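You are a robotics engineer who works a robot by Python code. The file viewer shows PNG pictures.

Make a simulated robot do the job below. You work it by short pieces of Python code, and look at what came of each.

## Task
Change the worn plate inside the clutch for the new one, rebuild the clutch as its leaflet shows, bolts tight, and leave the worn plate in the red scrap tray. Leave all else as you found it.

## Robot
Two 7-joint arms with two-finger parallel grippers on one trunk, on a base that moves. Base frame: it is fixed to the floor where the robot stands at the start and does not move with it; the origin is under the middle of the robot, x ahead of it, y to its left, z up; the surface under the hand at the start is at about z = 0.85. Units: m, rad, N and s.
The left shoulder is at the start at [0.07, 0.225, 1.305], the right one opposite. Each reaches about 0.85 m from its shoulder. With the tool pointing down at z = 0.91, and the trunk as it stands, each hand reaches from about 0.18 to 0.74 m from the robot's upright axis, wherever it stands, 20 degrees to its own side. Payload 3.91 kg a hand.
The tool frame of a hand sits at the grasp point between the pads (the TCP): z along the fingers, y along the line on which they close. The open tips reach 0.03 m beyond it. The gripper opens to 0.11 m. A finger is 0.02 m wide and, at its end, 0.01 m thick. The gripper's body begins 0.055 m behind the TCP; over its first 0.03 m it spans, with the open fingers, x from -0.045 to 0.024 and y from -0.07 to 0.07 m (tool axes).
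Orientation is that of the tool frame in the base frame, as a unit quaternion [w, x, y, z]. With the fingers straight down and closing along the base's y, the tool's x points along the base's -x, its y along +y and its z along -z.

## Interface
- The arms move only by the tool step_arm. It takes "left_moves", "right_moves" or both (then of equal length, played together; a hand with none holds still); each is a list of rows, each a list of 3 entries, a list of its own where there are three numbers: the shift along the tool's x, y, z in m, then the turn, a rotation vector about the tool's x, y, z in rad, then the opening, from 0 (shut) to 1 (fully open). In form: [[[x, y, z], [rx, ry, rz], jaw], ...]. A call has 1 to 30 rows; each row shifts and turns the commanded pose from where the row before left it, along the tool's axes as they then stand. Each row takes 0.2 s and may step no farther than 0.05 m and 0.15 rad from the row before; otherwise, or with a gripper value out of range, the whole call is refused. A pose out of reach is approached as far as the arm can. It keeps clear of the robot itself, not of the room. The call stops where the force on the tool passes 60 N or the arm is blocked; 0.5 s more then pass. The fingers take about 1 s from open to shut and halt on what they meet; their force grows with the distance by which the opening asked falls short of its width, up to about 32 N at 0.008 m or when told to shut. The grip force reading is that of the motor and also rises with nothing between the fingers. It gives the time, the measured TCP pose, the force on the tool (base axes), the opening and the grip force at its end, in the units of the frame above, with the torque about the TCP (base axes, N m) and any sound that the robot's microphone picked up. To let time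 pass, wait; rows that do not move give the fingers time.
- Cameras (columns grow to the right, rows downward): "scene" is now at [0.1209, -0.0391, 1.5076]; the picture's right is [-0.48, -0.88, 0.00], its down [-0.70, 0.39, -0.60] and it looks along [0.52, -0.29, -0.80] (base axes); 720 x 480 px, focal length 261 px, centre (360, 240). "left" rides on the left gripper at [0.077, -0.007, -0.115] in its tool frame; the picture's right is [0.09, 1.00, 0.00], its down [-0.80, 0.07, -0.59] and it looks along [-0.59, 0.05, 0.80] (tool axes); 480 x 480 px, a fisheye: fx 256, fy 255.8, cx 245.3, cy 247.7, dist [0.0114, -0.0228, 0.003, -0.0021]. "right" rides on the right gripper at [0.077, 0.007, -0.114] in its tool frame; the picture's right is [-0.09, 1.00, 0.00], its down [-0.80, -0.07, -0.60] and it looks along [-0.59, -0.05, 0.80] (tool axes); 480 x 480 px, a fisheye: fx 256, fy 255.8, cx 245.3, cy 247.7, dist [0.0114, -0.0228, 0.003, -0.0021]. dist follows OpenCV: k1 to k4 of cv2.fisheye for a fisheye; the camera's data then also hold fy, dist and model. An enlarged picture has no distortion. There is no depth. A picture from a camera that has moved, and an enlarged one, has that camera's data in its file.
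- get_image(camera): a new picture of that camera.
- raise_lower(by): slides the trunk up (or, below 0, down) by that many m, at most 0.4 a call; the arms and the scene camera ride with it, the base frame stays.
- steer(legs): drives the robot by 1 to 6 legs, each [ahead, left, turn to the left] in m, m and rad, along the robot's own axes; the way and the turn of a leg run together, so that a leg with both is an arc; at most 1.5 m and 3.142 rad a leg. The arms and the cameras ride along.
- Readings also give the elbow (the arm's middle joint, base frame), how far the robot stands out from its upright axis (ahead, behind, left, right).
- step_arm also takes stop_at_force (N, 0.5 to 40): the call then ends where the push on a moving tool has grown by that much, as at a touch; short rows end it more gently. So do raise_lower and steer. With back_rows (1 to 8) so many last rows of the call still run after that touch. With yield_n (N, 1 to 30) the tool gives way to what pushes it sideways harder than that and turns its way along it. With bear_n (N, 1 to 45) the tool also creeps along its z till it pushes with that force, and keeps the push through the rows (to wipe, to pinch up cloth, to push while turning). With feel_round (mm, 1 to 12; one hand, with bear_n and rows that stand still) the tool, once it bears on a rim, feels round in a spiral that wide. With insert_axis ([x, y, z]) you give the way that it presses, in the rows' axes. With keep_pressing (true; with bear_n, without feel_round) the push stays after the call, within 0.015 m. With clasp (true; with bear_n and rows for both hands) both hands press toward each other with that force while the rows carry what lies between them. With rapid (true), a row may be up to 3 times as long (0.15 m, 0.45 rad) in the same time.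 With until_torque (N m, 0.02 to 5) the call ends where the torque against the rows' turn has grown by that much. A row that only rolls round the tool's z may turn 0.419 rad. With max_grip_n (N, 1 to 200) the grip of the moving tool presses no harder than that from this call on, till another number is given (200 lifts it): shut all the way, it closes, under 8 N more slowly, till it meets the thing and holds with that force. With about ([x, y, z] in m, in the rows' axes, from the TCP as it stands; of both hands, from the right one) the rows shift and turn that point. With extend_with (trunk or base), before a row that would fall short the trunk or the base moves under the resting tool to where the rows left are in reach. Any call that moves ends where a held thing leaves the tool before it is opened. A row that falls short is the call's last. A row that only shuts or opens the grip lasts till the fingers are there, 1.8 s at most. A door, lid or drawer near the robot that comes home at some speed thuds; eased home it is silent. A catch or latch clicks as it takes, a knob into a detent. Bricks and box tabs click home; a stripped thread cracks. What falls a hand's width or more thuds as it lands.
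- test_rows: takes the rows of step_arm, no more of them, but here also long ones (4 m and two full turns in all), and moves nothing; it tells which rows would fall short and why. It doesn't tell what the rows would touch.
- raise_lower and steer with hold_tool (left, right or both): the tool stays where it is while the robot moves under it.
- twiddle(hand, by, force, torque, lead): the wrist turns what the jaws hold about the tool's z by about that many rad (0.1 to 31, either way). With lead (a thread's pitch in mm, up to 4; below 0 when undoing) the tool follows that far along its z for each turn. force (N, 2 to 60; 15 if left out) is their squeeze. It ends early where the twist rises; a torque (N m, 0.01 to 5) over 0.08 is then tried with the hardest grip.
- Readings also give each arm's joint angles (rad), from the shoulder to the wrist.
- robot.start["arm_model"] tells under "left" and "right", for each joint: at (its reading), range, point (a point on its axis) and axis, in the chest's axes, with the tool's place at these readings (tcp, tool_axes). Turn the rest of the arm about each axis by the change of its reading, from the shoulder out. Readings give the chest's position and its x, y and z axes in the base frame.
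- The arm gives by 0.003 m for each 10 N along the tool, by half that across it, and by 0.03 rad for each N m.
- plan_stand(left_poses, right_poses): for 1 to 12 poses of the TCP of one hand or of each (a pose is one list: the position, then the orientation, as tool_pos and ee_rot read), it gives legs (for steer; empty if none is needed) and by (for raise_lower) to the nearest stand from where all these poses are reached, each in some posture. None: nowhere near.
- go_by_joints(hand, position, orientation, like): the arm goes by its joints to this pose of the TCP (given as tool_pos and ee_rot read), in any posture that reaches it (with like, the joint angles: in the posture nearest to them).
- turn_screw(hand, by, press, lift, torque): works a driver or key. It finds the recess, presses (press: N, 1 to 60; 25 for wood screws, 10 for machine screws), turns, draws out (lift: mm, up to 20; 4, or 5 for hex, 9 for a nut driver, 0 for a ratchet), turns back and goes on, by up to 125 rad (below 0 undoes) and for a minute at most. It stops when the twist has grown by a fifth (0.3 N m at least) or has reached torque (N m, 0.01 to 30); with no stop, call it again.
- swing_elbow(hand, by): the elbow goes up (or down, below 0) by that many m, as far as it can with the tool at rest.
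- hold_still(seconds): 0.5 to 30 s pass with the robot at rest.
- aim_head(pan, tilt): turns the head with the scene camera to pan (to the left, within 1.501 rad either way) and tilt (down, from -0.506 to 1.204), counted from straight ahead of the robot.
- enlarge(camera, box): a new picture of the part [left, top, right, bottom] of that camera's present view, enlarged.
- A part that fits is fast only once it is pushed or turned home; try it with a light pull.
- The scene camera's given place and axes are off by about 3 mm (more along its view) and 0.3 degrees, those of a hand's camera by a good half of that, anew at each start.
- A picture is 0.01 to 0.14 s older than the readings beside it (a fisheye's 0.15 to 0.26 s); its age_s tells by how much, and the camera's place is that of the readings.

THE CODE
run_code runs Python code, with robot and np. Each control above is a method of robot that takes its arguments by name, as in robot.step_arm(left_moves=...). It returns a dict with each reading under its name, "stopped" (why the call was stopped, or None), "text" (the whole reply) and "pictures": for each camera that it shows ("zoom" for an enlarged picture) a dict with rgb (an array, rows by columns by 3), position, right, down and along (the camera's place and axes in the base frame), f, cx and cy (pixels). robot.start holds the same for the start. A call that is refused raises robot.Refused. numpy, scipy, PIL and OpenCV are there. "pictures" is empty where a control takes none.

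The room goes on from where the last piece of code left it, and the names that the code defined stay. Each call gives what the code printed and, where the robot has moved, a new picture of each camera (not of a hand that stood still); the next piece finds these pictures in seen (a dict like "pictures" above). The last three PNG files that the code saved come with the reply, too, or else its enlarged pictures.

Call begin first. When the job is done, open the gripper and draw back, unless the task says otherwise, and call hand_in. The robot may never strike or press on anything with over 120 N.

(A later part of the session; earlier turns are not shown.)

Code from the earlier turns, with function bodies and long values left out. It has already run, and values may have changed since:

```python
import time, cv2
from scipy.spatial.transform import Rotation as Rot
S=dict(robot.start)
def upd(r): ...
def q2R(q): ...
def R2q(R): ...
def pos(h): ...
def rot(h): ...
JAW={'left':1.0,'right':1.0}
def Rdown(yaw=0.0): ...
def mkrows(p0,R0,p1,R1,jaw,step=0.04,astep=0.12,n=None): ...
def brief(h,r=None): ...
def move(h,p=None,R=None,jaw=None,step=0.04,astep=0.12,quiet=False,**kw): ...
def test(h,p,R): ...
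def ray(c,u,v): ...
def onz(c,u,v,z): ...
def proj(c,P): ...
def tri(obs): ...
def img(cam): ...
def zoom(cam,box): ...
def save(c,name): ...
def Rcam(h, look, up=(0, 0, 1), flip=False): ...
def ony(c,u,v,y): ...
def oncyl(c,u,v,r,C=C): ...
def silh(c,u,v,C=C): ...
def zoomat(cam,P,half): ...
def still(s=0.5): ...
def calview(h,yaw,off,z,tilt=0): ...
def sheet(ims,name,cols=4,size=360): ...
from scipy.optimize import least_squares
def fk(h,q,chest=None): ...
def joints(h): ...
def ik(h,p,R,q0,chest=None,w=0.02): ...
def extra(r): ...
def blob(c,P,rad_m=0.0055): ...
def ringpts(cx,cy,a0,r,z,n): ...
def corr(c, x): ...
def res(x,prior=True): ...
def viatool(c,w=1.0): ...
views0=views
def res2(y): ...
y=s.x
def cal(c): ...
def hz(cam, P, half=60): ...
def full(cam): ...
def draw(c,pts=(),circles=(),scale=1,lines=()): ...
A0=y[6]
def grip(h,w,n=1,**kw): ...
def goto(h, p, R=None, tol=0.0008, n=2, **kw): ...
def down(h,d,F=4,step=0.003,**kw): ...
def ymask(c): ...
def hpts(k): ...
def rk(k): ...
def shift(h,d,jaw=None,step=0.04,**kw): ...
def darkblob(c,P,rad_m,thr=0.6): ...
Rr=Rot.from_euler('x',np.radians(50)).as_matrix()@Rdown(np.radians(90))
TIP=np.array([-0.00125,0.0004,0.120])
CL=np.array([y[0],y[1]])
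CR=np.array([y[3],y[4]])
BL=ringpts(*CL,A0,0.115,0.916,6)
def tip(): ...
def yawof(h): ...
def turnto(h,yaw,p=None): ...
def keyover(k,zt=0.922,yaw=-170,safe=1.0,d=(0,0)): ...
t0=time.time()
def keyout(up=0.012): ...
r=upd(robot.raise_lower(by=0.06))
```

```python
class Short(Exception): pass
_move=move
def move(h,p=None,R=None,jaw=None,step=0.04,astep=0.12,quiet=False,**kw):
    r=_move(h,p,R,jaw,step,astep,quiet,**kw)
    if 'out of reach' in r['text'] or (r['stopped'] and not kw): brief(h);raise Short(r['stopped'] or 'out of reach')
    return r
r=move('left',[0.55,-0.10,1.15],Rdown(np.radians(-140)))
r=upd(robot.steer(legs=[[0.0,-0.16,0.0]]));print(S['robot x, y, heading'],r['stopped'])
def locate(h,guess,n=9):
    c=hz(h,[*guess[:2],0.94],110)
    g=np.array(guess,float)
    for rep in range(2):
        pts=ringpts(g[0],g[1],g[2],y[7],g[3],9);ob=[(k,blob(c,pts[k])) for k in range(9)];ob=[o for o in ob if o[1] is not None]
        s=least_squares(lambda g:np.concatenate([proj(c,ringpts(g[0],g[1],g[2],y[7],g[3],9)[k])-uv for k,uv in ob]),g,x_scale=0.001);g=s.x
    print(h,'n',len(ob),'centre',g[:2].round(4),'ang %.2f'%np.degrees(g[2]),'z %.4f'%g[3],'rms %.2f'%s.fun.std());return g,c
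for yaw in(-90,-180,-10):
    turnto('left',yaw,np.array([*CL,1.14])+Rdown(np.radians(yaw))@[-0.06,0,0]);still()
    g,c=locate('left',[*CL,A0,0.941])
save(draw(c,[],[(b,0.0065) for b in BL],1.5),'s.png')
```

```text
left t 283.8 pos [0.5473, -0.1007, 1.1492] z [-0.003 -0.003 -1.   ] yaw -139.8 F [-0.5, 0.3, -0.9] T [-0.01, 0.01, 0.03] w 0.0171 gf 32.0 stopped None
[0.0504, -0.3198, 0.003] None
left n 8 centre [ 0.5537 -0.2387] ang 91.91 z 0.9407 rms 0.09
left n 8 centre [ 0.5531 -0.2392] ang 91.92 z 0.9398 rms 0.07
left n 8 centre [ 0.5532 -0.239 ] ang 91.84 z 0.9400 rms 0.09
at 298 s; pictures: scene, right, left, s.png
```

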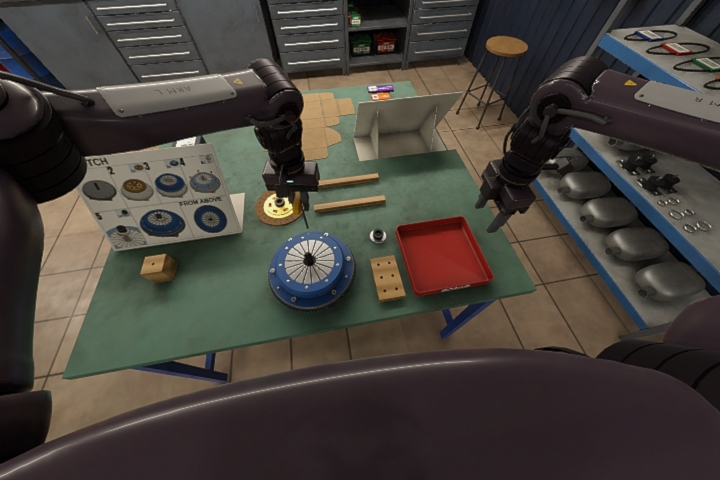

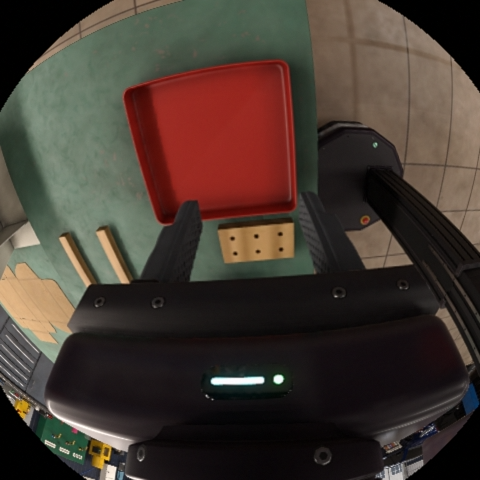

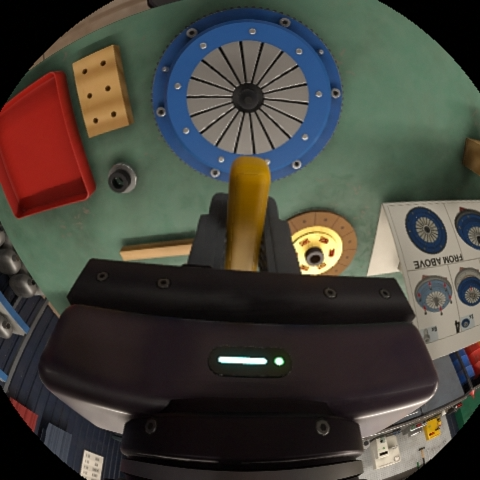

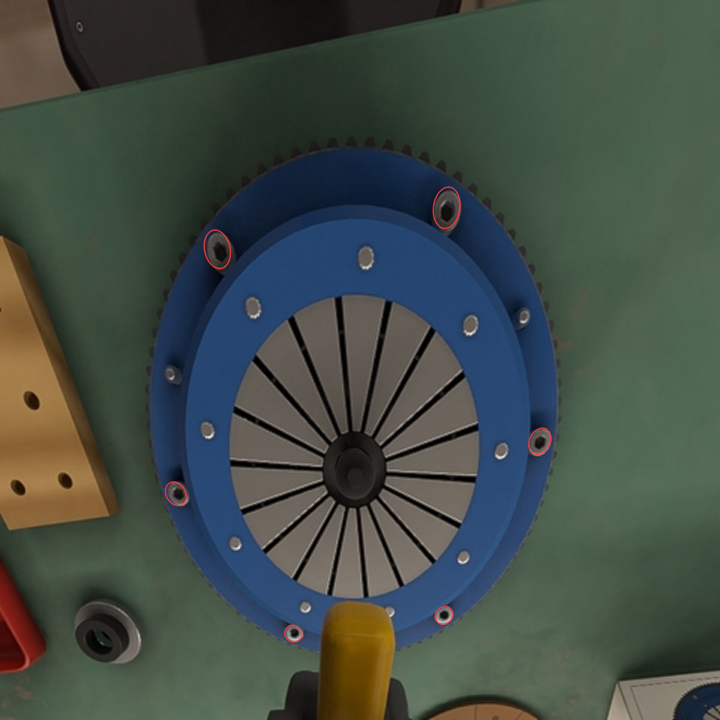

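```python
t0=time.time()
CL=np.array([0.5529,-0.2395]);BL=ringpts(*CL,A0,0.115,0.916,6)
keyover(3);print(joints('left'))
r=upd(robot.turn_screw(hand='left',by=-6.3,press=10,lift=5));extra(r);brief('left');print(tip(),joints('left'))
z=hz('scene',BL[3]+[0,0,0.005],40)
print(time.time()-t0)
```

```text
left t 306.1 pos [0.5576, -0.355, 1.0425] z [ 0.002 -0.002 -1.   ] yaw -170.1 F [0.1, 0.1, -0.4] T [0.03, -0.01, 0.01] w 0.0171 gf 32.3 stopped None
tip [ 0.5567 -0.3558  0.9225] aim [ 0.5567 -0.3544]
[ 1.702 -0.094 -2.215  1.241 -0.974  0.319 -0.009]
   >> turned: -6.266
left t 344.0 pos [0.5577, -0.3534, 1.0346] z [-0.013  0.009 -1.   ] yaw -8.0 F [-0.3, -0.1, -0.7] T [-0.05, -0.06, -0.01] w 0.0171 gf 31.9 stopped None
[ 0.55738561 -0.3521037   0.91460024] [ 1.244  0.    -1.475  1.007 -1.48  -0.321  2.403]
81.5361111164093
at 344 s; pictures: scene, left, 305_zoom.png
```

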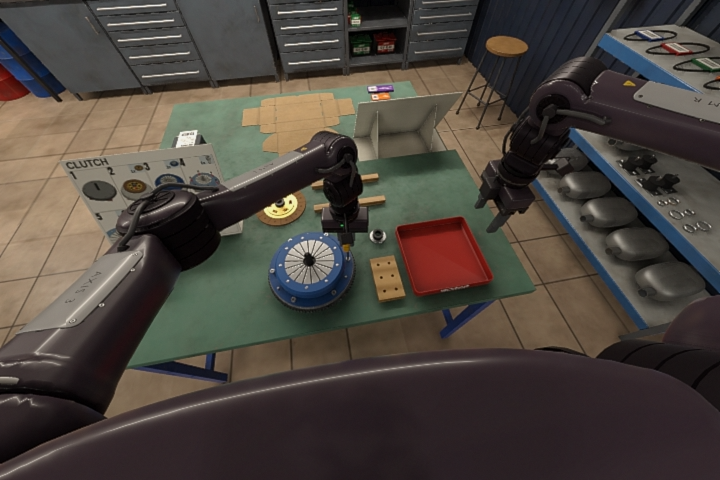

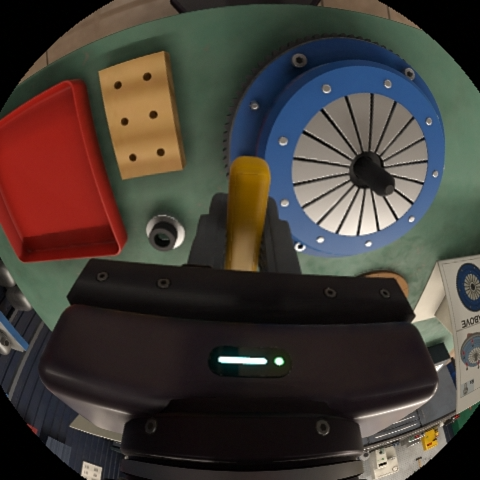

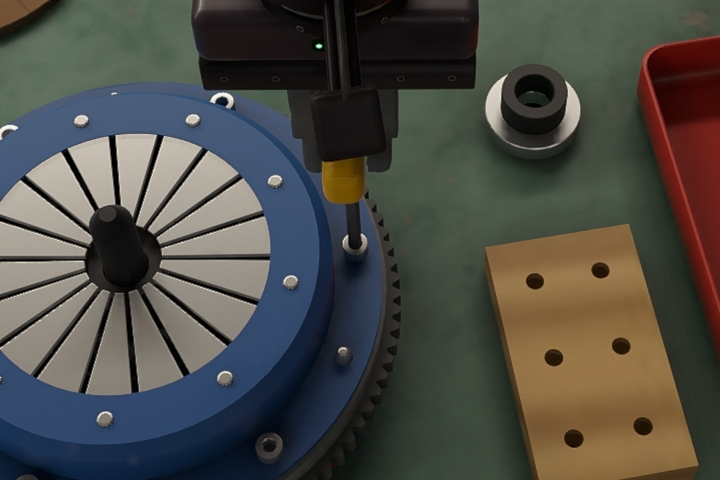

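```python
def crack(k,by=-6.3):
    keyout();keyover(k)
    r=upd(robot.turn_screw(hand='left',by=by,press=10,lift=5));extra(r);brief('left');print(k,'tip',tip().round(4),joints('left'))
    return hz('scene',BL[k]+[0,0,0.005],40)
z=crack(1);z=crack(4)
```

```text
left t 345.5 pos [0.5575, -0.355, 1.0467] z [-0.013  0.011 -1.   ] yaw -8.0 F [-0.8, 0.0, -1.2] T [-0.01, 0.0, 0.02] w 0.0171 gf 31.7 stopped None
left t 354.4 pos [0.4529, -0.1848, 1.0428] z [ 0.  0. -1.] yaw -170.1 F [0.4, 0.3, -0.2] T [0.0, 0.0, 0.01] w 0.0171 gf 31.8 stopped None
tip [ 0.4517 -0.1854  0.9228] aim [ 0.4515 -0.1853]
   >> turned: -6.266
left t 391.8 pos [0.4501, -0.1859, 1.0358] z [-0.001  0.01  -1.   ] yaw -57.2 F [0.7, -0.8, -1.0] T [-0.05, -0.01, -0.01] w 0.0171 gf 32.3 stopped None
1 tip [ 0.4509 -0.1855  0.9158] [ 1.243  0.672 -1.609  1.866 -1.417 -0.323  1.742]
left t 393.2 pos [0.4491, -0.1864, 1.0481] z [-0.     0.012 -1.   ] yaw -57.4 F [-0.4, 0.5, -1.0] T [-0.01, -0.02, 0.01] w 0.0171 gf 31.8 stopped None
left t 402.4 pos [0.6553, -0.294, 1.0411] z [-0.004  0.004 -1.   ] yaw -169.9 F [0.4, 0.8, -0.8] T [0.01, -0.03, 0.0] w 0.0171 gf 32.0 stopped None
tip [ 0.6536 -0.2942  0.9211] aim [ 0.6543 -0.2937]
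   >> turned: -6.266
left t 443.5 pos [0.6524, -0.2934, 1.0343] z [-0.012  0.005 -1.   ] yaw -8.1 F [2.1, -0.9, -0.4] T [-0.1, -0.16, 0.0] w 0.0171 gf 32.0 stopped None
4 tip [ 0.6523 -0.2926  0.9143] [ 1.283 -0.124 -1.3    0.391 -1.414 -0.384  1.868]
at 443 s; pictures: scene, left, 317_zoom.png, 328_zoom.png
```

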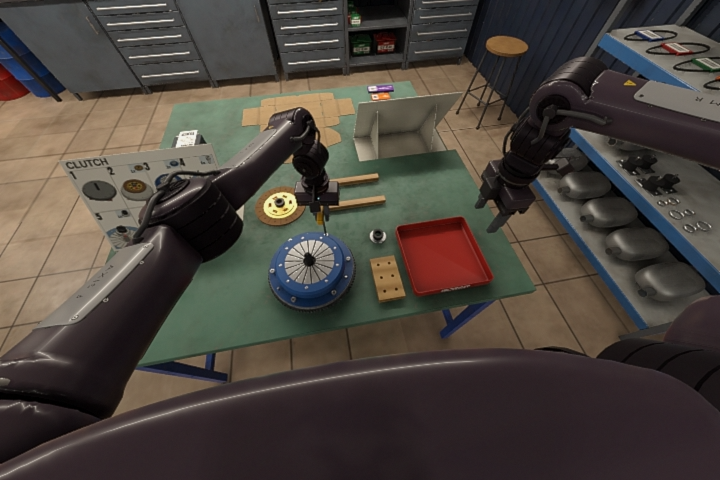

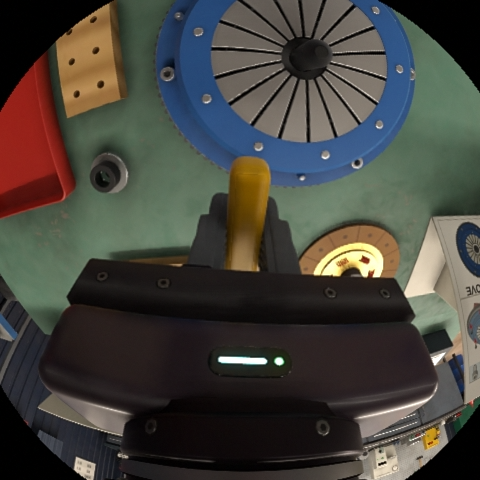

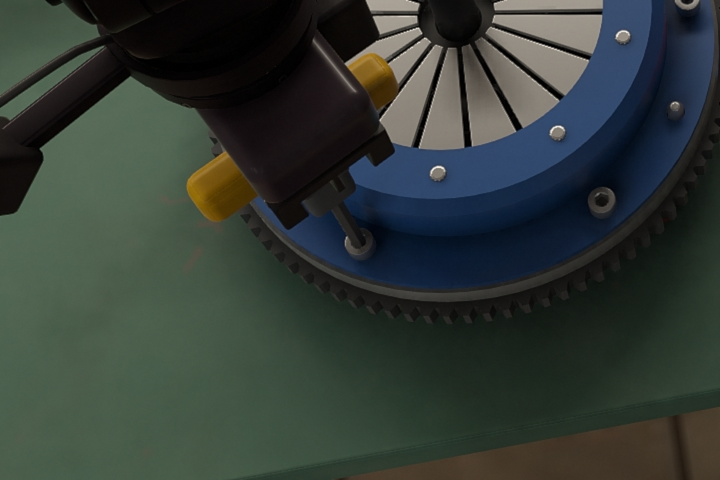

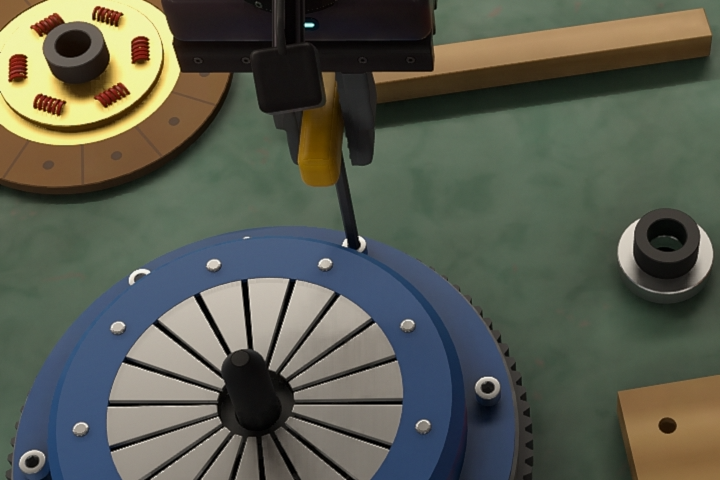

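```python
keyout();shift('left',[0,0,0.09]);move('left',[0.55,-0.25,1.14])
r=upd(robot.steer(legs=[[0.05,0.0,0.0]]));print(S['robot x, y, heading'],r['stopped'])
def crack(k,by=-6.3):
    if tip()[2]<0.95: keyout()
    keyover(k)
    r=upd(robot.turn_screw(hand='left',by=by,press=10,lift=5));extra(r);brief('left');print(k,'tip',tip().round(4),joints('left'))
    return hz('scene',BL[k]+[0,0,0.005],40)
z=crack(2);z=crack(5)
```

```text
left t 445.6 pos [0.6514, -0.2926, 1.048] z [-0.02   0.007 -1.   ] yaw -8.3 F [0.3, -0.7, -1.8] T [0.03, 0.03, -0.01] w 0.0171 gf 32.0 stopped None
left t 447.4 pos [0.6513, -0.2928, 1.1369] z [-0.018  0.007 -1.   ] yaw -8.3 F [0.4, -0.5, -0.2] T [0.03, 0.01, -0.03] w 0.0171 gf 31.7 stopped None
left t 449.1 pos [0.5494, -0.2501, 1.1412] z [-0.018  0.007 -1.   ] yaw -8.1 F [0.2, 0.2, -1.1] T [0.03, 0.0, 0.0] w 0.0171 gf 31.7 stopped None
[0.0982, -0.3192, 0.007] None
left t 459.9 pos [0.4575, -0.2973, 1.0427] z [ 0.002 -0.004 -1.   ] yaw -170.0 F [0.3, 0.2, -1.5] T [-0.02, 0.01, 0.04] w 0.0171 gf 32.2 stopped None
tip [ 0.4566 -0.2984  0.9227] aim [ 0.4553 -0.3003]
   >> turned: -6.283
left t 508.4 pos [0.4544, -0.3001, 1.035] z [ 0.015 -0.017 -1.   ] yaw 112.3 F [1.1, 0.3, -0.1] T [0.02, -0.09, -0.05] w 0.0171 gf 32.0 stopped None
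2 tip [ 0.4553 -0.3012  0.915 ] [ 1.703  0.183 -2.15   1.922 -0.988 -0.079 -1.075]
left t 509.8 pos [0.4544, -0.2986, 1.0485] z [ 0.01  -0.017 -1.   ] yaw 112.3 F [1.0, 0.2, -0.5] T [-0.02, -0.02, 0.0] w 0.0171 gf 31.8 stopped None
left t 517.6 pos [0.6507, -0.1782, 1.0421] z [ 0.002 -0.002 -1.   ] yaw -169.8 F [-0.5, 0.2, -1.8] T [0.03, -0.03, -0.01] w 0.0171 gf 31.9 stopped None
tip [ 0.6498 -0.179   0.9221] aim [ 0.6505 -0.1787]
   >> turned: -2.112
left t 576.8 pos [0.6483, -0.1783, 1.0397] z [-0.014 -0.007 -1.   ] yaw 7.2 F [0.0, -0.3, -1.2] T [0.01, 0.0, -0.01] w 0.0171 gf 32.2 stopped None
5 tip [ 0.6479 -0.1786  0.9197] [ 1.223  0.424 -1.381  1.166 -1.484 -0.295  2.389]
at 577 s; pictures: scene, right, left, 343_zoom.png, 354_zoom.png
```

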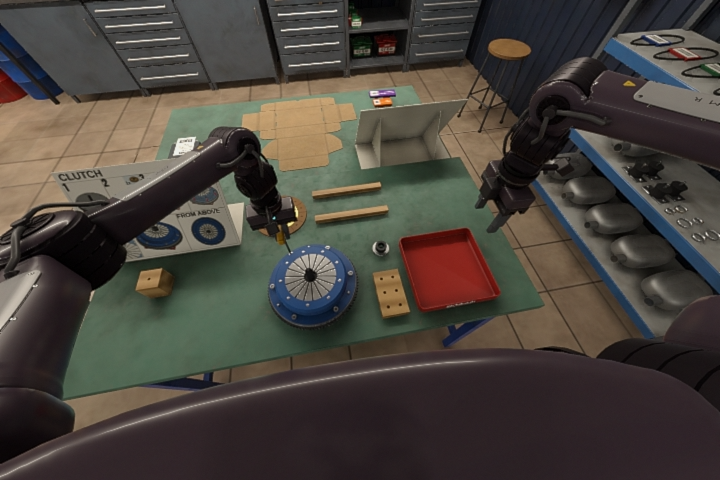

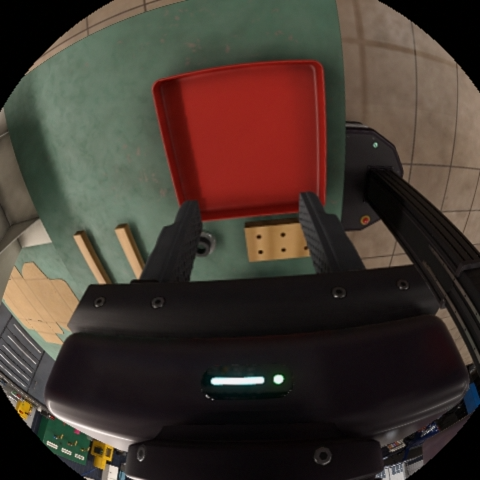

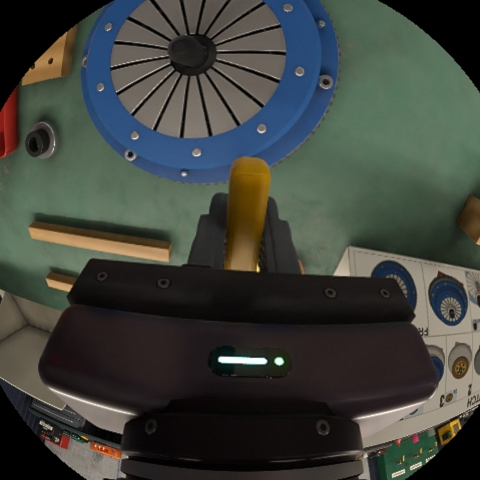

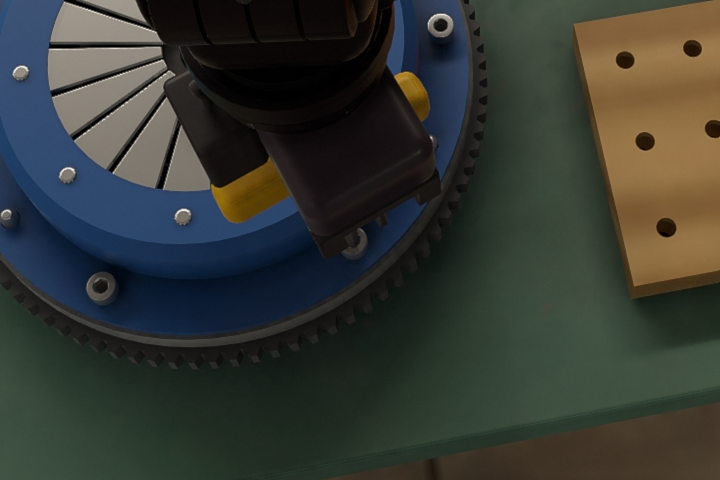

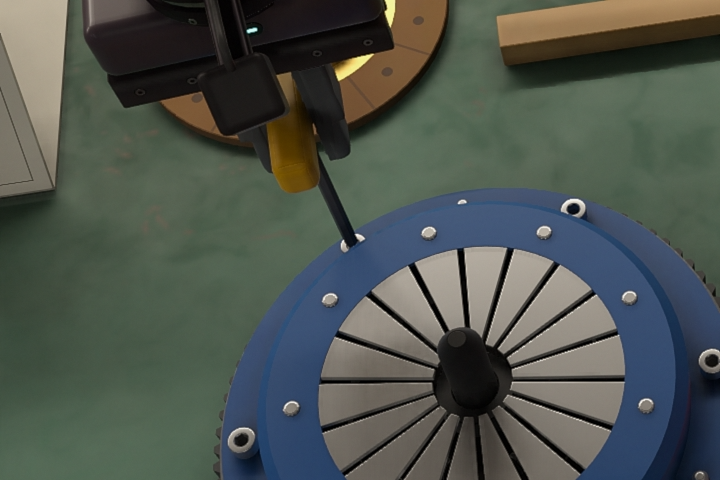

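```python
t0=time.time()
keyout(0.008);keyover(5,zt=0.924,yaw=-240,safe=0.95);print(joints('left'))
r=upd(robot.turn_screw(hand='left',by=-60,press=10,lift=5));extra(r);brief('left');print('tip',tip().round(4),joints('left'))
z=hz('scene',BL[5]+[0,0,0.005],40);print(time.time()-t0)
```

```text
left t 577.8 pos [0.648, -0.178, 1.0466] z [-0.014 -0.005 -1.   ] yaw 7.2 F [0.6, -0.9, -0.1] T [-0.04, 0.0, -0.01] w 0.0171 gf 32.5 stopped None
left t 589.5 pos [0.6506, -0.1803, 1.0448] z [ 0.004  0.002 -1.   ] yaw 120.1 F [0.4, 0.0, -0.2] T [0.0, 0.0, -0.01] w 0.0171 gf 32.0 stopped None
tip [ 0.6501 -0.1791  0.9248] aim [ 0.6505 -0.1787]
[ 1.696  0.335 -2.197  1.339 -1.019  0.237 -1.587]
   >> turned: -2.112
left t 660.6 pos [0.6482, -0.1747, 1.0448] z [-0.018 -0.001 -1.   ] yaw 6.2 F [-0.2, 0.1, -0.3] T [0.0, 0.02, -0.01] w 0.0171 gf 32.2 stopped None
tip [ 0.6472 -0.1743  0.9248] [ 1.26   0.44  -1.424  1.194 -1.484 -0.255  2.395]
139.23705649375916
at 661 s; pictures: scene, left, 367_zoom.png
```

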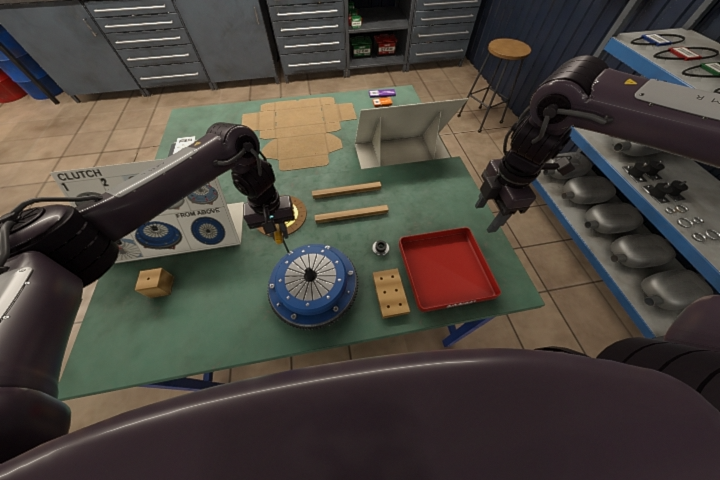

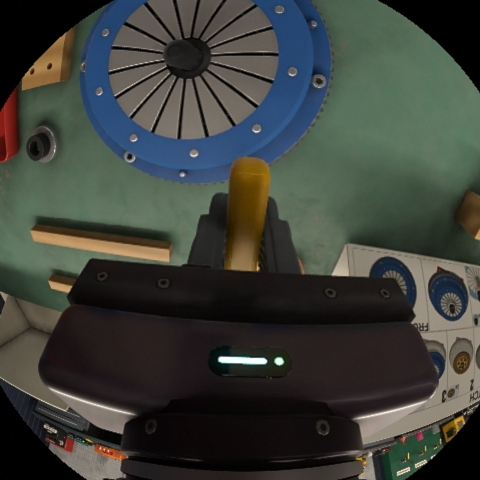

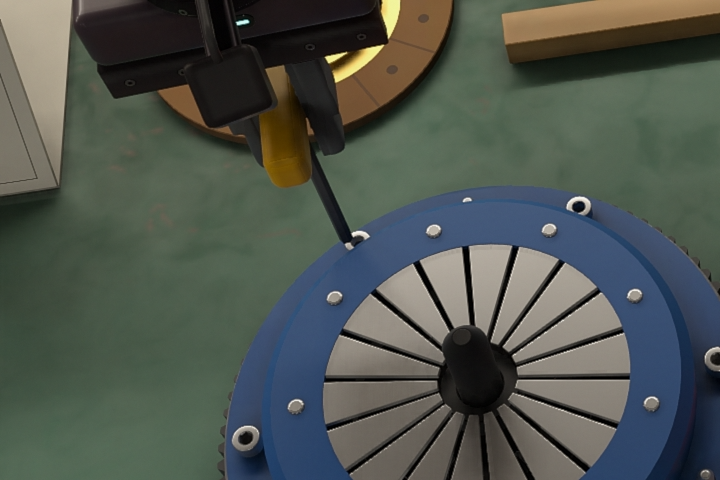

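```python
shift('left',[0,0,0.09])
turnto('left',-170,np.array([CL[0]-0.045,CL[1],1.13]));still()
g,c=locate('left',[*CL,A0,0.941])
def topview(c,P,half=0.012,n=240):
    # rectified view: image right = -y, up = +x
    t=(np.arange(n)+0.5)/n*2*half-half;Y,X=np.meshgrid(-t,-t)
    pts=np.stack([P[0]+X,P[1]+Y,np.full_like(X,P[2])],-1).reshape(-1,3);uv=(proj(c,pts)-0.5).reshape(n,n,2).astype(np.float32)
    return cv2.remap(c['rgb'],uv[...,0],uv[...,1],cv2.INTER_CUBIC)
ims=[topview(hz('left',BL[k],40),BL[k]+[0,0,0.001]) for k in range(6)]
ims0=[topview(cal(views0['left'][4 if k in(4,5) else 0]),BL[k]) for k in range(6)]
sheet(ims+ims0,'s.png',6,240)
```

```text
left t 661.6 pos [0.6463, -0.176, 1.1344] z [-0.016  0.001 -1.   ] yaw 6.2 F [-0.7, 0.1, -0.4] T [-0.03, -0.01, -0.02] w 0.0171 gf 31.8 stopped None
left n 7 centre [ 0.5537 -0.2399] ang 92.00 z 0.9399 rms 0.03
at 667 s; pictures: scene, left, s.png
```

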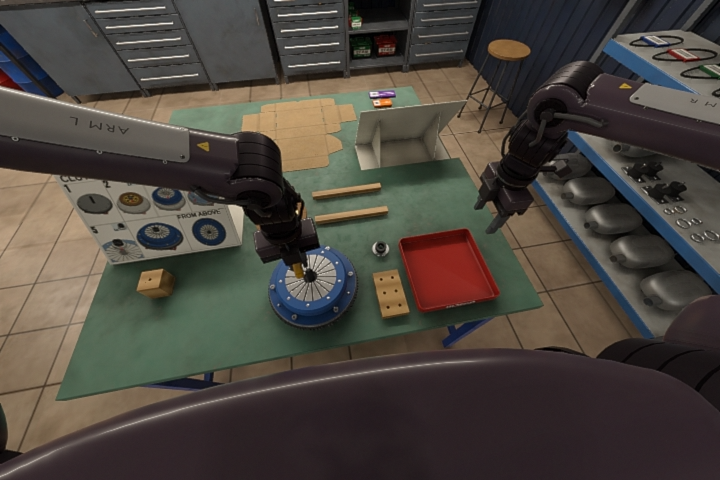

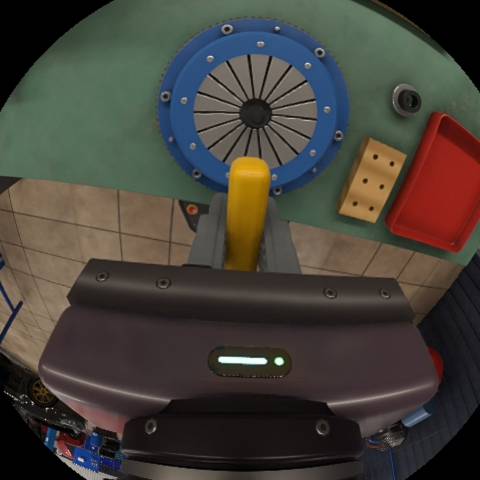

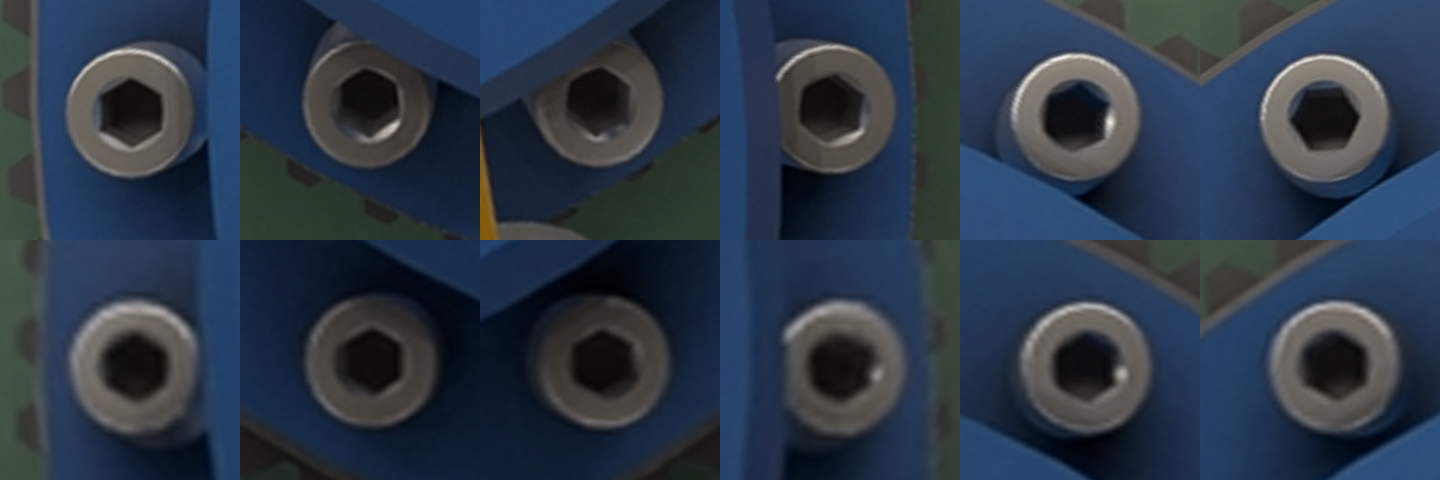

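```python
def rows(h,rr,**kw):
    r=upd(robot.step_arm(**{h+'_moves':[[list(map(float,a)),list(map(float,b)),JAW[h]] for a,b in rr]},**kw));extra(r);return r
Z3=[0,0,0]
def kb(): print('   t %.1f tip'%S['time'],tip().round(4),'yaw %.1f'%yawof('left'),'F',S['left_force'],'T',S['left_ft_torque'],'j',joints('left').round(2))
keyover(5,zt=0.921,yaw=-320);kb()
r=rows('left',[(Z3,Z3)]*6,bear_n=6);kb()
for i in range(7):
    r=rows('left',[(Z3,[0,0,-0.06])]*3,bear_n=6,about=list(TIP));kb()
z=hz('scene',BL[5]+[0,0,0.005],40)
```

```text
left t 674.8 pos [0.649, -0.1792, 1.0419] z [ 0.  0. -1.] yaw 40.0 F [0.7, 0.3, -0.5] T [0.01, 0.01, 0.02] w 0.0171 gf 31.9 stopped None
tip [ 0.6497 -0.1781  0.9219] aim [ 0.6505 -0.1787]
   t 674.8 tip [ 0.6497 -0.1781  0.9219] yaw -320.0 F [0.7, 0.3, -0.5] T [0.01, 0.01, 0.02] j [ 1.79  0.27 -2.39  1.38 -0.85  0.33 -2.86]
   t 676.2 tip [ 0.6488 -0.1792  0.9171] yaw -319.9 F [-2.6, -0.3, 5.3] T [0.0, 0.22, -0.01] j [ 1.77  0.26 -2.39  1.36 -0.84  0.34 -2.87]
   t 677.4 tip [ 0.6473 -0.1797  0.9132] yaw -309.8 F [-1.5, -0.1, 2.0] T [-0.09, 0.18, -0.03] j [ 1.75  0.27 -2.35  1.35 -0.88  0.32 -2.72]
   t 678.4 tip [ 0.6487 -0.1801  0.9139] yaw -299.7 F [-2.0, -1.2, 6.7] T [-0.12, 0.23, -0.02] j [ 1.73  0.29 -2.31  1.33 -0.92  0.3  -2.57]
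   t 679.4 tip [ 0.6487 -0.1798  0.9139] yaw -289.2 F [-1.1, -1.2, 4.0] T [-0.11, 0.14, -0.01] j [ 1.71  0.3  -2.27  1.33 -0.95  0.27 -2.41]
   t 680.5 tip [ 0.6488 -0.1801  0.9139] yaw -278.6 F [-2.1, -2.2, 5.1] T [-0.16, 0.16, -0.02] j [ 1.68  0.32 -2.23  1.33 -0.98  0.25 -2.26]
   t 681.4 tip [ 0.6491 -0.1788  0.9137] yaw -268.9 F [-1.7, 0.3, 6.5] T [-0.12, 0.17, -0.01] j [ 1.66  0.33 -2.19  1.31 -1.01  0.23 -2.11]
   t 682.3 tip [ 0.649  -0.1798  0.9132] yaw -258.4 F [-1.6, -1.2, 5.6] T [-0.1, 0.2, -0.02] j [ 1.64  0.34 -2.15  1.31 -1.04  0.2  -1.94]
   t 683.4 tip [ 0.6499 -0.1804  0.9146] yaw -248.0 F [-0.9, -0.4, 5.1] T [-0.09, 0.27, -0.03] j [ 1.62  0.35 -2.11  1.29 -1.08  0.18 -1.79]
at 683 s; pictures: scene, left, 403_zoom.png
```

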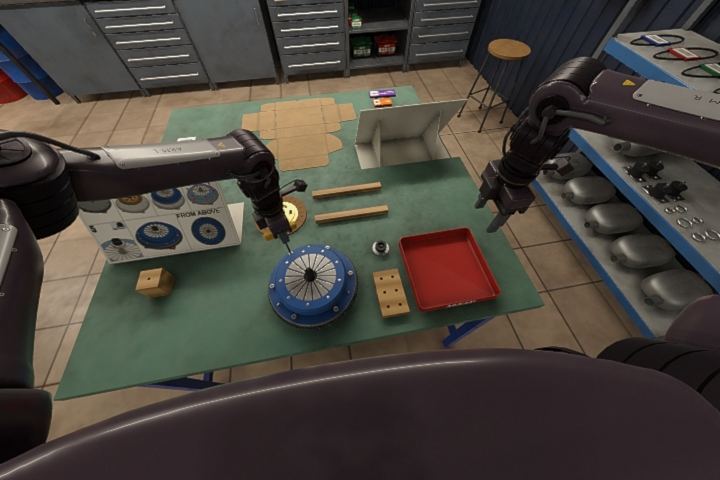

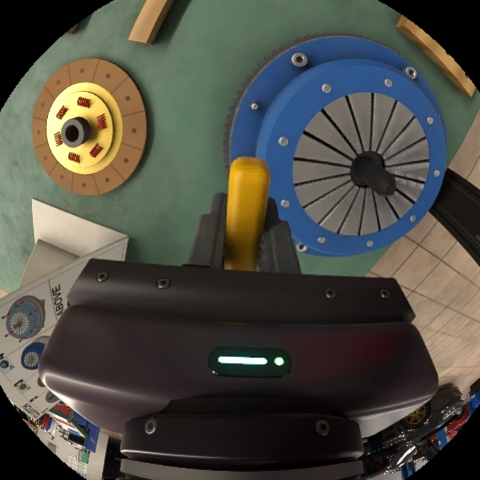

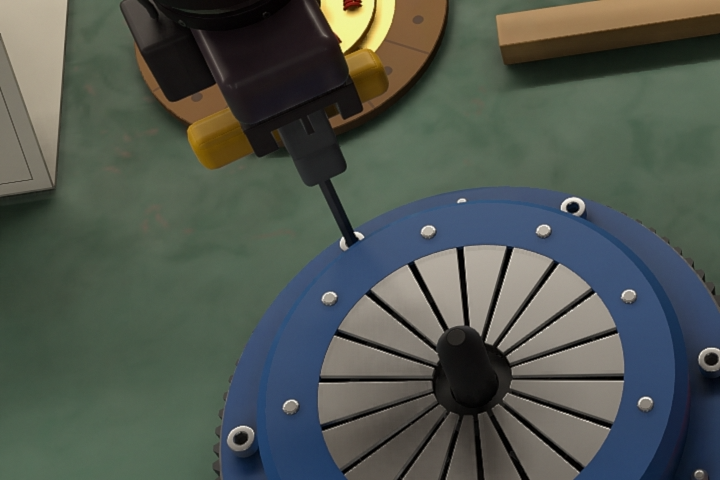

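```python
def roll(a,rate=0.38,**kw):
    # a: degrees of yaw (positive = anticlockwise from above = undoing)
    n=int(np.ceil(abs(np.radians(a))/rate));
    rv=rot('left').T@np.array([0,0,1.])*np.radians(a)/n
    if rate>0.149: rv=np.array([0,0,-np.radians(a)/n])
    return rows('left',[(Z3,rv)]*n,about=list(map(float,TIP)),**kw)
def aimtip(P,n=3,tol=0.0006,R=None,**kw):
    for i in range(n):
        Rt=Rdown(np.radians(yawof('left'))) if R is None else R
        e=np.array(P)-tip()
        if np.linalg.norm(e[:2])<tol and abs(e[2])<0.001 and abs(rot('left')[:2,2]).max()<0.007: break
        move('left',np.array(P)-Rt@TIP,Rt,quiet=True,**kw)
t0=time.time()
r=roll(-30-yawof('left'),bear_n=5);kb()
XY=np.array([0.6497,-0.1793])
def stroke(XY,ztop=None,verbose=True):
    ze=tip()[2]
    shift('left',[0,0,0.009],step=0.003,quiet=True,stop_at_force=10)
    roll(-335-yawof('left'))
    aimtip([*XY,ze+0.0065])
    rows('left',[(Z3,Z3)]*6,bear_n=6);z1=tip()[2]
    roll(35,rate=0.07,bear_n=6);z2=tip()[2];f2=S['left_force']
    roll(-30-yawof('left'),bear_n=5)
    print('   touch %.4f after35 %.4f'%(z1,z2),f2,end='');kb()
for i in range(2): stroke(XY)
z=hz('scene',BL[5]+[0,0,0.005],40);print(time.time()-t0)
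```

```text
t 686.1 tip [ 0.6498 -0.1787  0.9141] yaw -30.1 F [-0.7, -1.1, 6.6] T [-0.09, 0.15, -0.04] j [ 1.22  0.42 -1.39  1.17 -1.47 -0.31  1.74]
   touch 0.9193 after35 0.9190 [-0.4, 1.1, 5.3]   t 699.2 tip [ 0.6487 -0.1796  0.9156] yaw -29.8 F [-1.0, -0.3, 4.2] T [0.03, 0.07, 0.0] j [ 1.25  0.43 -1.44  1.19 -1.45 -0.27  1.76]
   touch 0.9209 after35 0.9201 [-1.2, 0.8, 5.7]   t 712.6 tip [ 0.6515 -0.1803  0.9208] yaw -29.3 F [-0.6, 0.3, 3.7] T [-0.02, -0.03, 0.0] j [ 1.27  0.44 -1.46  1.2  -1.45 -0.25  1.79]
54.44440317153931
at 713 s; pictures: scene, left, 423_zoom.png
```

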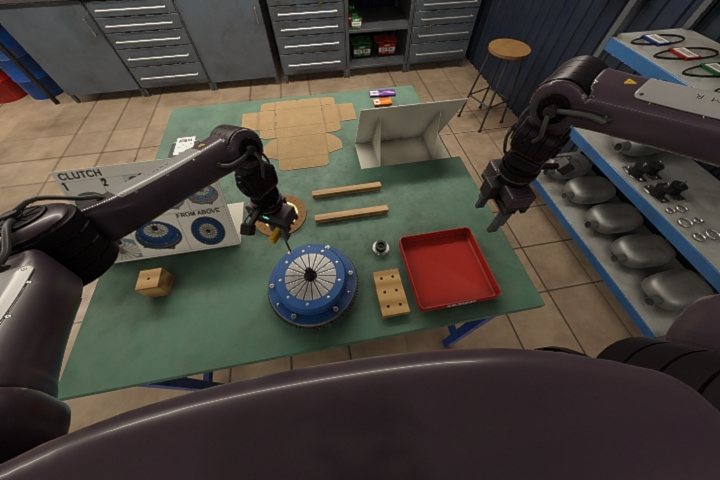

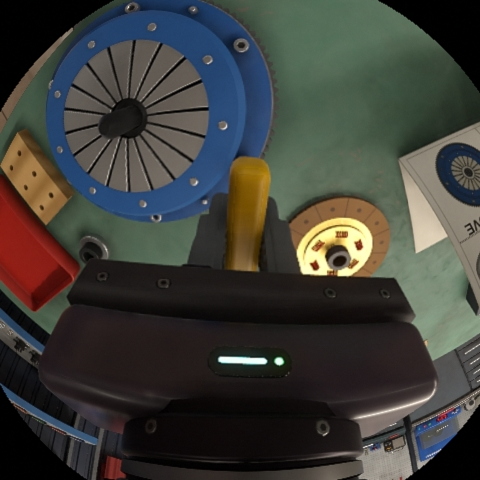

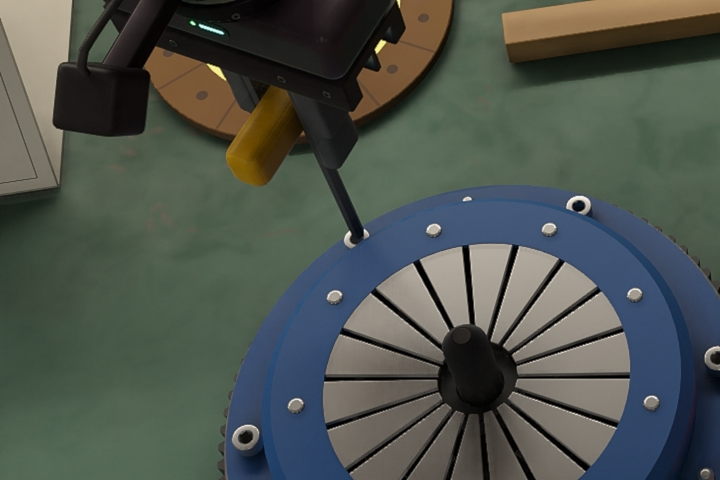

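```python
def wob(a,rad,n=10,**kw):
    # roll by a degrees while the tip goes once round a circle of radius rad
    R=rot('left');rr=[];prev=np.zeros(3);da=-np.radians(a)/(n+2)
    pts=[np.array([np.cos(t),np.sin(t),0])*rad for t in np.linspace(0,2*np.pi,n+1)+np.random.rand()*6.28]+[np.zeros(3)]
    for p in pts:
        d=R.T@(p-prev);d[2]=0;rr.append((d,[0,0,da]));prev=p;R=R@Rot.from_rotvec([0,0,da]).as_matrix()
    return rows('left',rr,about=list(map(float,TIP)),**kw)
def engage(XY,ze,sgn=1,press=6):
    aimtip([*XY,ze+0.0062])
    rows('left',[(Z3,Z3)]*6,bear_n=press);log=[tip()[2]]
    for rad,a in((0.0008,30),(0.0015,35),(0.0022,35),(0.003,35),(0.0015,35)):
        if log[-1]<ze+0.002: break
        wob(sgn*a,rad,bear_n=press);log.append(tip()[2])
    ok=log[-1]<ze+0.002
    print('   engage',np.round(log,4),ok);return ok
ENG={k:[] for k in range(6)}
def stroke(k,XY,ze):
    if tip()[2]<ze+0.008: shift('left',[0,0,ze+0.009-tip()[2]],step=0.003,quiet=True,stop_at_force=10)
    roll(-335-yawof('left'))
    if not engage(XY,ze): return None
    a=-40-yawof('left');roll(a/2,bear_n=4);p1=tip();f1=np.array(S['left_force']);roll(a/2,bear_n=4);kb()
    ENG[k]+= [p1[:2]+f1[:2]*0.0005,tip()[:2]+np.array(S['left_force'][:2])*0.0005]
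    return tip()[2]
XY=np.array([0.6488,-0.1797]);ze=0.916
for i in range(4):
    zz_=stroke(5,XY,ze)
    if zz_ is None: break
    ze=zz_;XY=np.mean(ENG[5],0)
print(XY);z=hz('scene',BL[5]+[0,0,0.005],40)
```

```text
engage [0.9175] True
   t 723.5 tip [ 0.6482 -0.1788  0.9174] yaw -40.0 F [-0.6, 0.9, 5.2] T [0.07, 0.07, -0.03] j [ 1.27  0.44 -1.48  1.21 -1.44 -0.25  1.61]
   engage [0.9194] True
   t 735.8 tip [ 0.6484 -0.1784  0.9174] yaw -39.8 F [-1.2, 0.5, 3.7] T [0.04, 0.03, -0.02] j [ 1.26  0.43 -1.47  1.19 -1.44 -0.25  1.6 ]
   engage [0.9163] True
   t 747.7 tip [ 0.649  -0.1783  0.9172] yaw -40.1 F [0.3, 0.8, 3.7] T [0.02, -0.08, -0.01] j [ 1.26  0.45 -1.47  1.21 -1.43 -0.25  1.6 ]
   engage [0.9223 0.923  0.9183] True
   t 763.9 tip [ 0.6487 -0.1778  0.9173] yaw -40.2 F [-0.1, -0.6, 3.4] T [-0.08, 0.13, -0.01] j [ 1.27  0.43 -1.48  1.18 -1.44 -0.24  1.59]
[ 0.64901114 -0.17900067]
at 764 s; pictures: scene, left, 458_zoom.png
```

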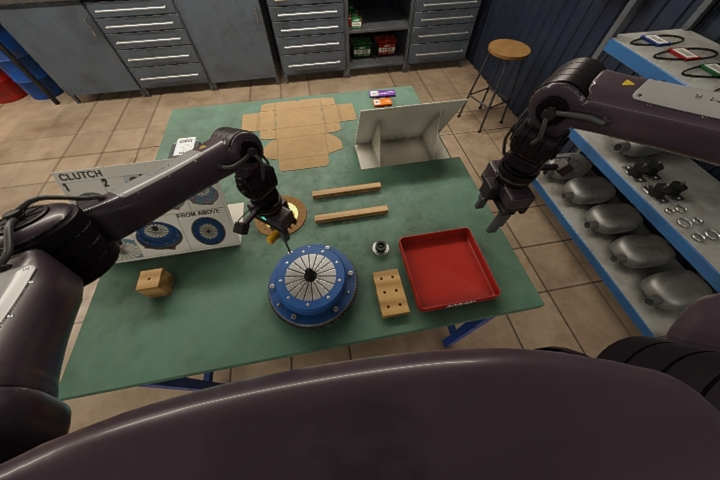

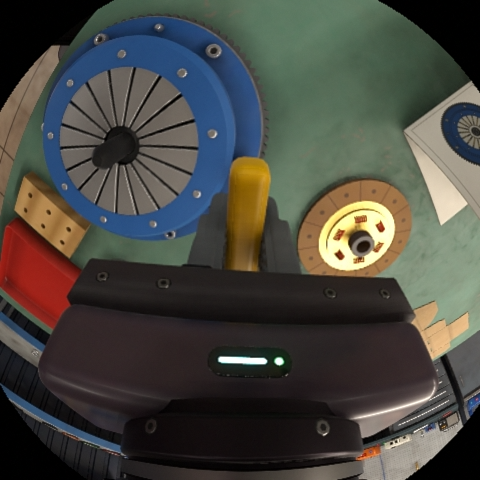

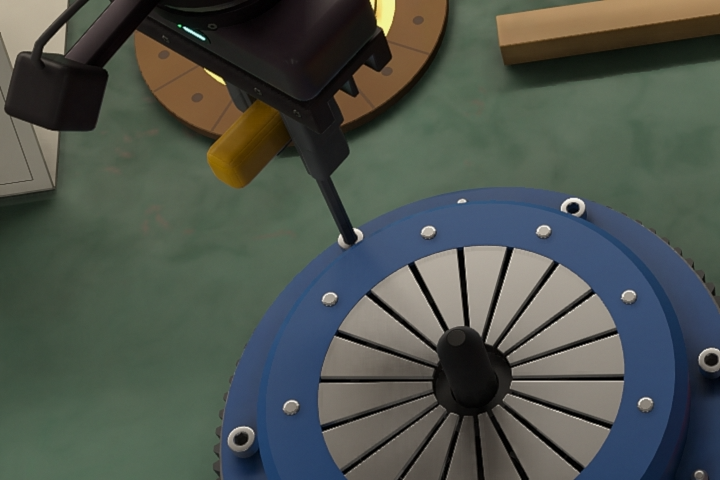

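```python
CL=np.array([0.5524,-0.2395]);BL=ringpts(*CL,A0,0.1143,0.916,6)
def undo(k,ze=0.9145,nmax=8):
    if tip()[2]<0.95: keyout()
    keyover(k,zt=ze+0.0095,yaw=-335);XY=BL[k][:2];zs_=[]
    for i in range(nmax):
        z_=stroke(k,XY,ze)
        if z_ is None: print('no engage');return False
        ze=z_;zs_.append(ze);XY=np.mean(ENG[k]+[BL[k][:2]],0)
        if i>=4 and zs_[-1]-zs_[-3]<0.001: break
    print(k,np.round(zs_,4),XY.round(4));return True
undo(3)
z=hz('scene',BL[3]+[0,0,0.005],40)
```

```text
left t 765.4 pos [0.648, -0.1798, 1.0478] z [-0.002  0.007 -1.   ] yaw -40.0 F [0.5, 0.0, -1.5] T [0.0, 0.01, 0.0] w 0.0171 gf 32.0 stopped None
left t 779.3 pos [0.5556, -0.3551, 1.0451] z [-0.003  0.003 -1.   ] yaw 24.8 F [0.0, 0.8, -0.9] T [0.0, -0.05, -0.01] w 0.0171 gf 32.1 stopped None
tip [ 0.5562 -0.3538  0.9251] aim [ 0.5562 -0.3537]
   engage [0.9167 0.9134] True
   t 789.4 tip [ 0.5563 -0.3538  0.915 ] yaw -40.0 F [0.0, -1.6, 2.2] T [-0.14, -0.03, -0.04] j [ 1.23  0.11 -1.52  1.32 -1.48 -0.34  2.05]
   engage [0.9174 0.9176 0.9178 0.9147] True
   t 808.7 tip [ 0.5565 -0.3536  0.9156] yaw -39.9 F [0.1, 1.5, 4.6] T [0.11, -0.06, 0.0] j [ 1.24  0.1  -1.52  1.3  -1.49 -0.32  2.05]
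   engage [0.9203 0.9201 0.9202 0.9162] True
   t 827.9 tip [ 0.5559 -0.3528  0.9168] yaw -39.9 F [-2.4, 1.6, 5.0] T [0.25, 0.26, 0.01] j [ 1.24  0.08 -1.53  1.28 -1.5  -0.33  2.06]
   engage [0.9191 0.9186] True
   t 842.3 tip [ 0.556  -0.3531  0.9169] yaw -39.6 F [-0.4, -2.2, 2.2] T [-0.22, 0.08, 0.02] j [ 1.25  0.11 -1.54  1.32 -1.48 -0.3   2.07]
   engage [0.9204 0.9205 0.9208 0.9174] True
   t 861.6 tip [ 0.557  -0.353   0.9184] yaw -39.8 F [-0.4, -0.2, 5.4] T [-0.03, 0.0, 0.02] j [ 1.26  0.1  -1.54  1.32 -1.48 -0.3   2.07]
   engage [0.9175] True
   t 873.9 tip [ 0.5567 -0.3537  0.9183] yaw -39.8 F [-0.1, -0.5, 1.9] T [-0.08, 0.06, -0.02] j [ 1.27  0.1  -1.55  1.32 -1.48 -0.28  2.08]
   engage [0.9179] True
   t 885.5 tip [ 0.5565 -0.3533  0.9173] yaw -39.8 F [-0.4, 2.8, 3.4] T [0.26, -0.01, 0.0] j [ 1.27  0.08 -1.56  1.3  -1.49 -0.29  2.08]
3 [0.915  0.9156 0.9168 0.9169 0.9184 0.9183 0.9173] [ 0.5564 -0.3536]
at 885 s; pictures: scene, left, 536_zoom.png
```

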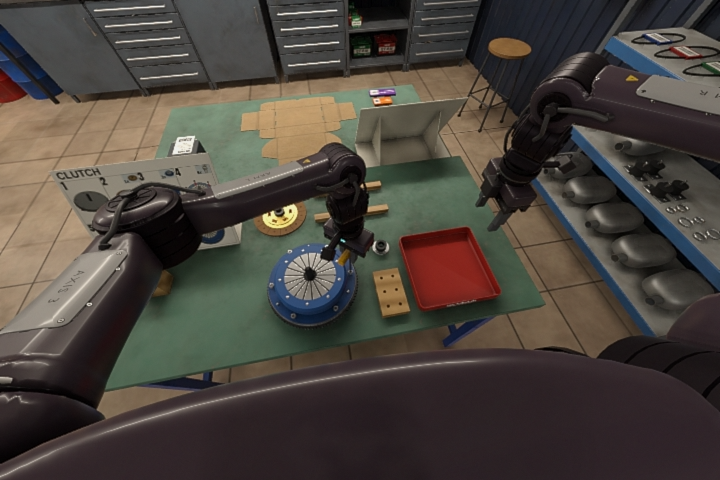

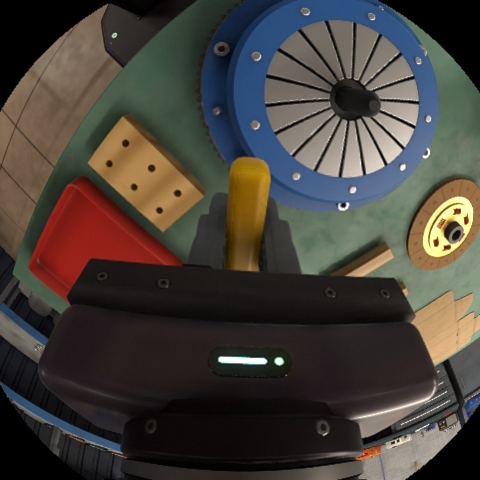

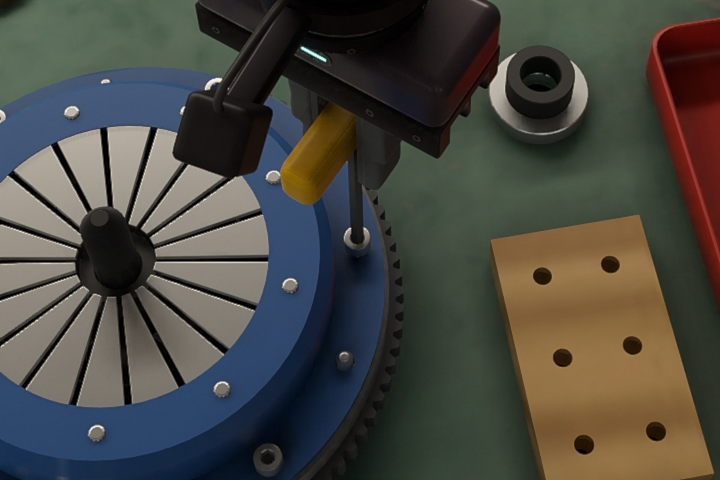

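```python
keyout();shift('left',[0,0,0.09]);
turnto('left',-90,np.array([0.55,0.02,1.15]));brief('left')
BR=ringpts(*CR,A0,0.1145,0.922,6)
def byaw(k): return (np.degrees(A0)+60*k+180)%360
def radial(k): a=A0+k*np.pi/3;return np.array([np.cos(a),np.sin(a),0])
k=3
turnto('right',byaw(k),np.array([*BR[k][:2],1.08])+0.002*radial(k))
r=goto('right',np.array([*BR[k][:2],0.975])+0.002*radial(k),Rdown(np.radians(byaw(k))),jaw=0.03/0.11);still()
z=hz('right',BR[k],40);save(draw(z,[BR[k]],[(BR[k],0.0065),(BR[k]-[0,0,0.008],0.0065)],1.5),'s.png')
```

```text
left t 887.0 pos [0.5544, -0.3553, 1.0487] z [ 0.001  0.004 -1.   ] yaw -40.0 F [-0.6, 0.7, -0.8] T [-0.02, 0.03, -0.01] w 0.0171 gf 32.4 stopped None
left t 888.0 pos [0.5553, -0.3541, 1.1389] z [-0.001  0.004 -1.   ] yaw -40.0 F [-0.6, -0.5, -0.7] T [-0.01, 0.03, 0.02] w 0.0171 gf 31.8 stopped None
left t 890.4 pos [0.551, 0.0213, 1.1475] z [-0.001 -0.001 -1.   ] yaw -90.1 F [-1.2, -0.5, -1.1] T [-0.03, 0.01, 0.0] w 0.0171 gf 31.4 stopped None
right t 896.3 pos [0.5568, -0.357, 0.9733] z [ 0. -0. -1.] yaw 91.8 F [0.1, -0.1, -0.3] T [-0.01, 0.03, -0.03] w 0.0304 gf 0.1 stopped None
at 897 s; pictures: scene, right, left, s.png
```

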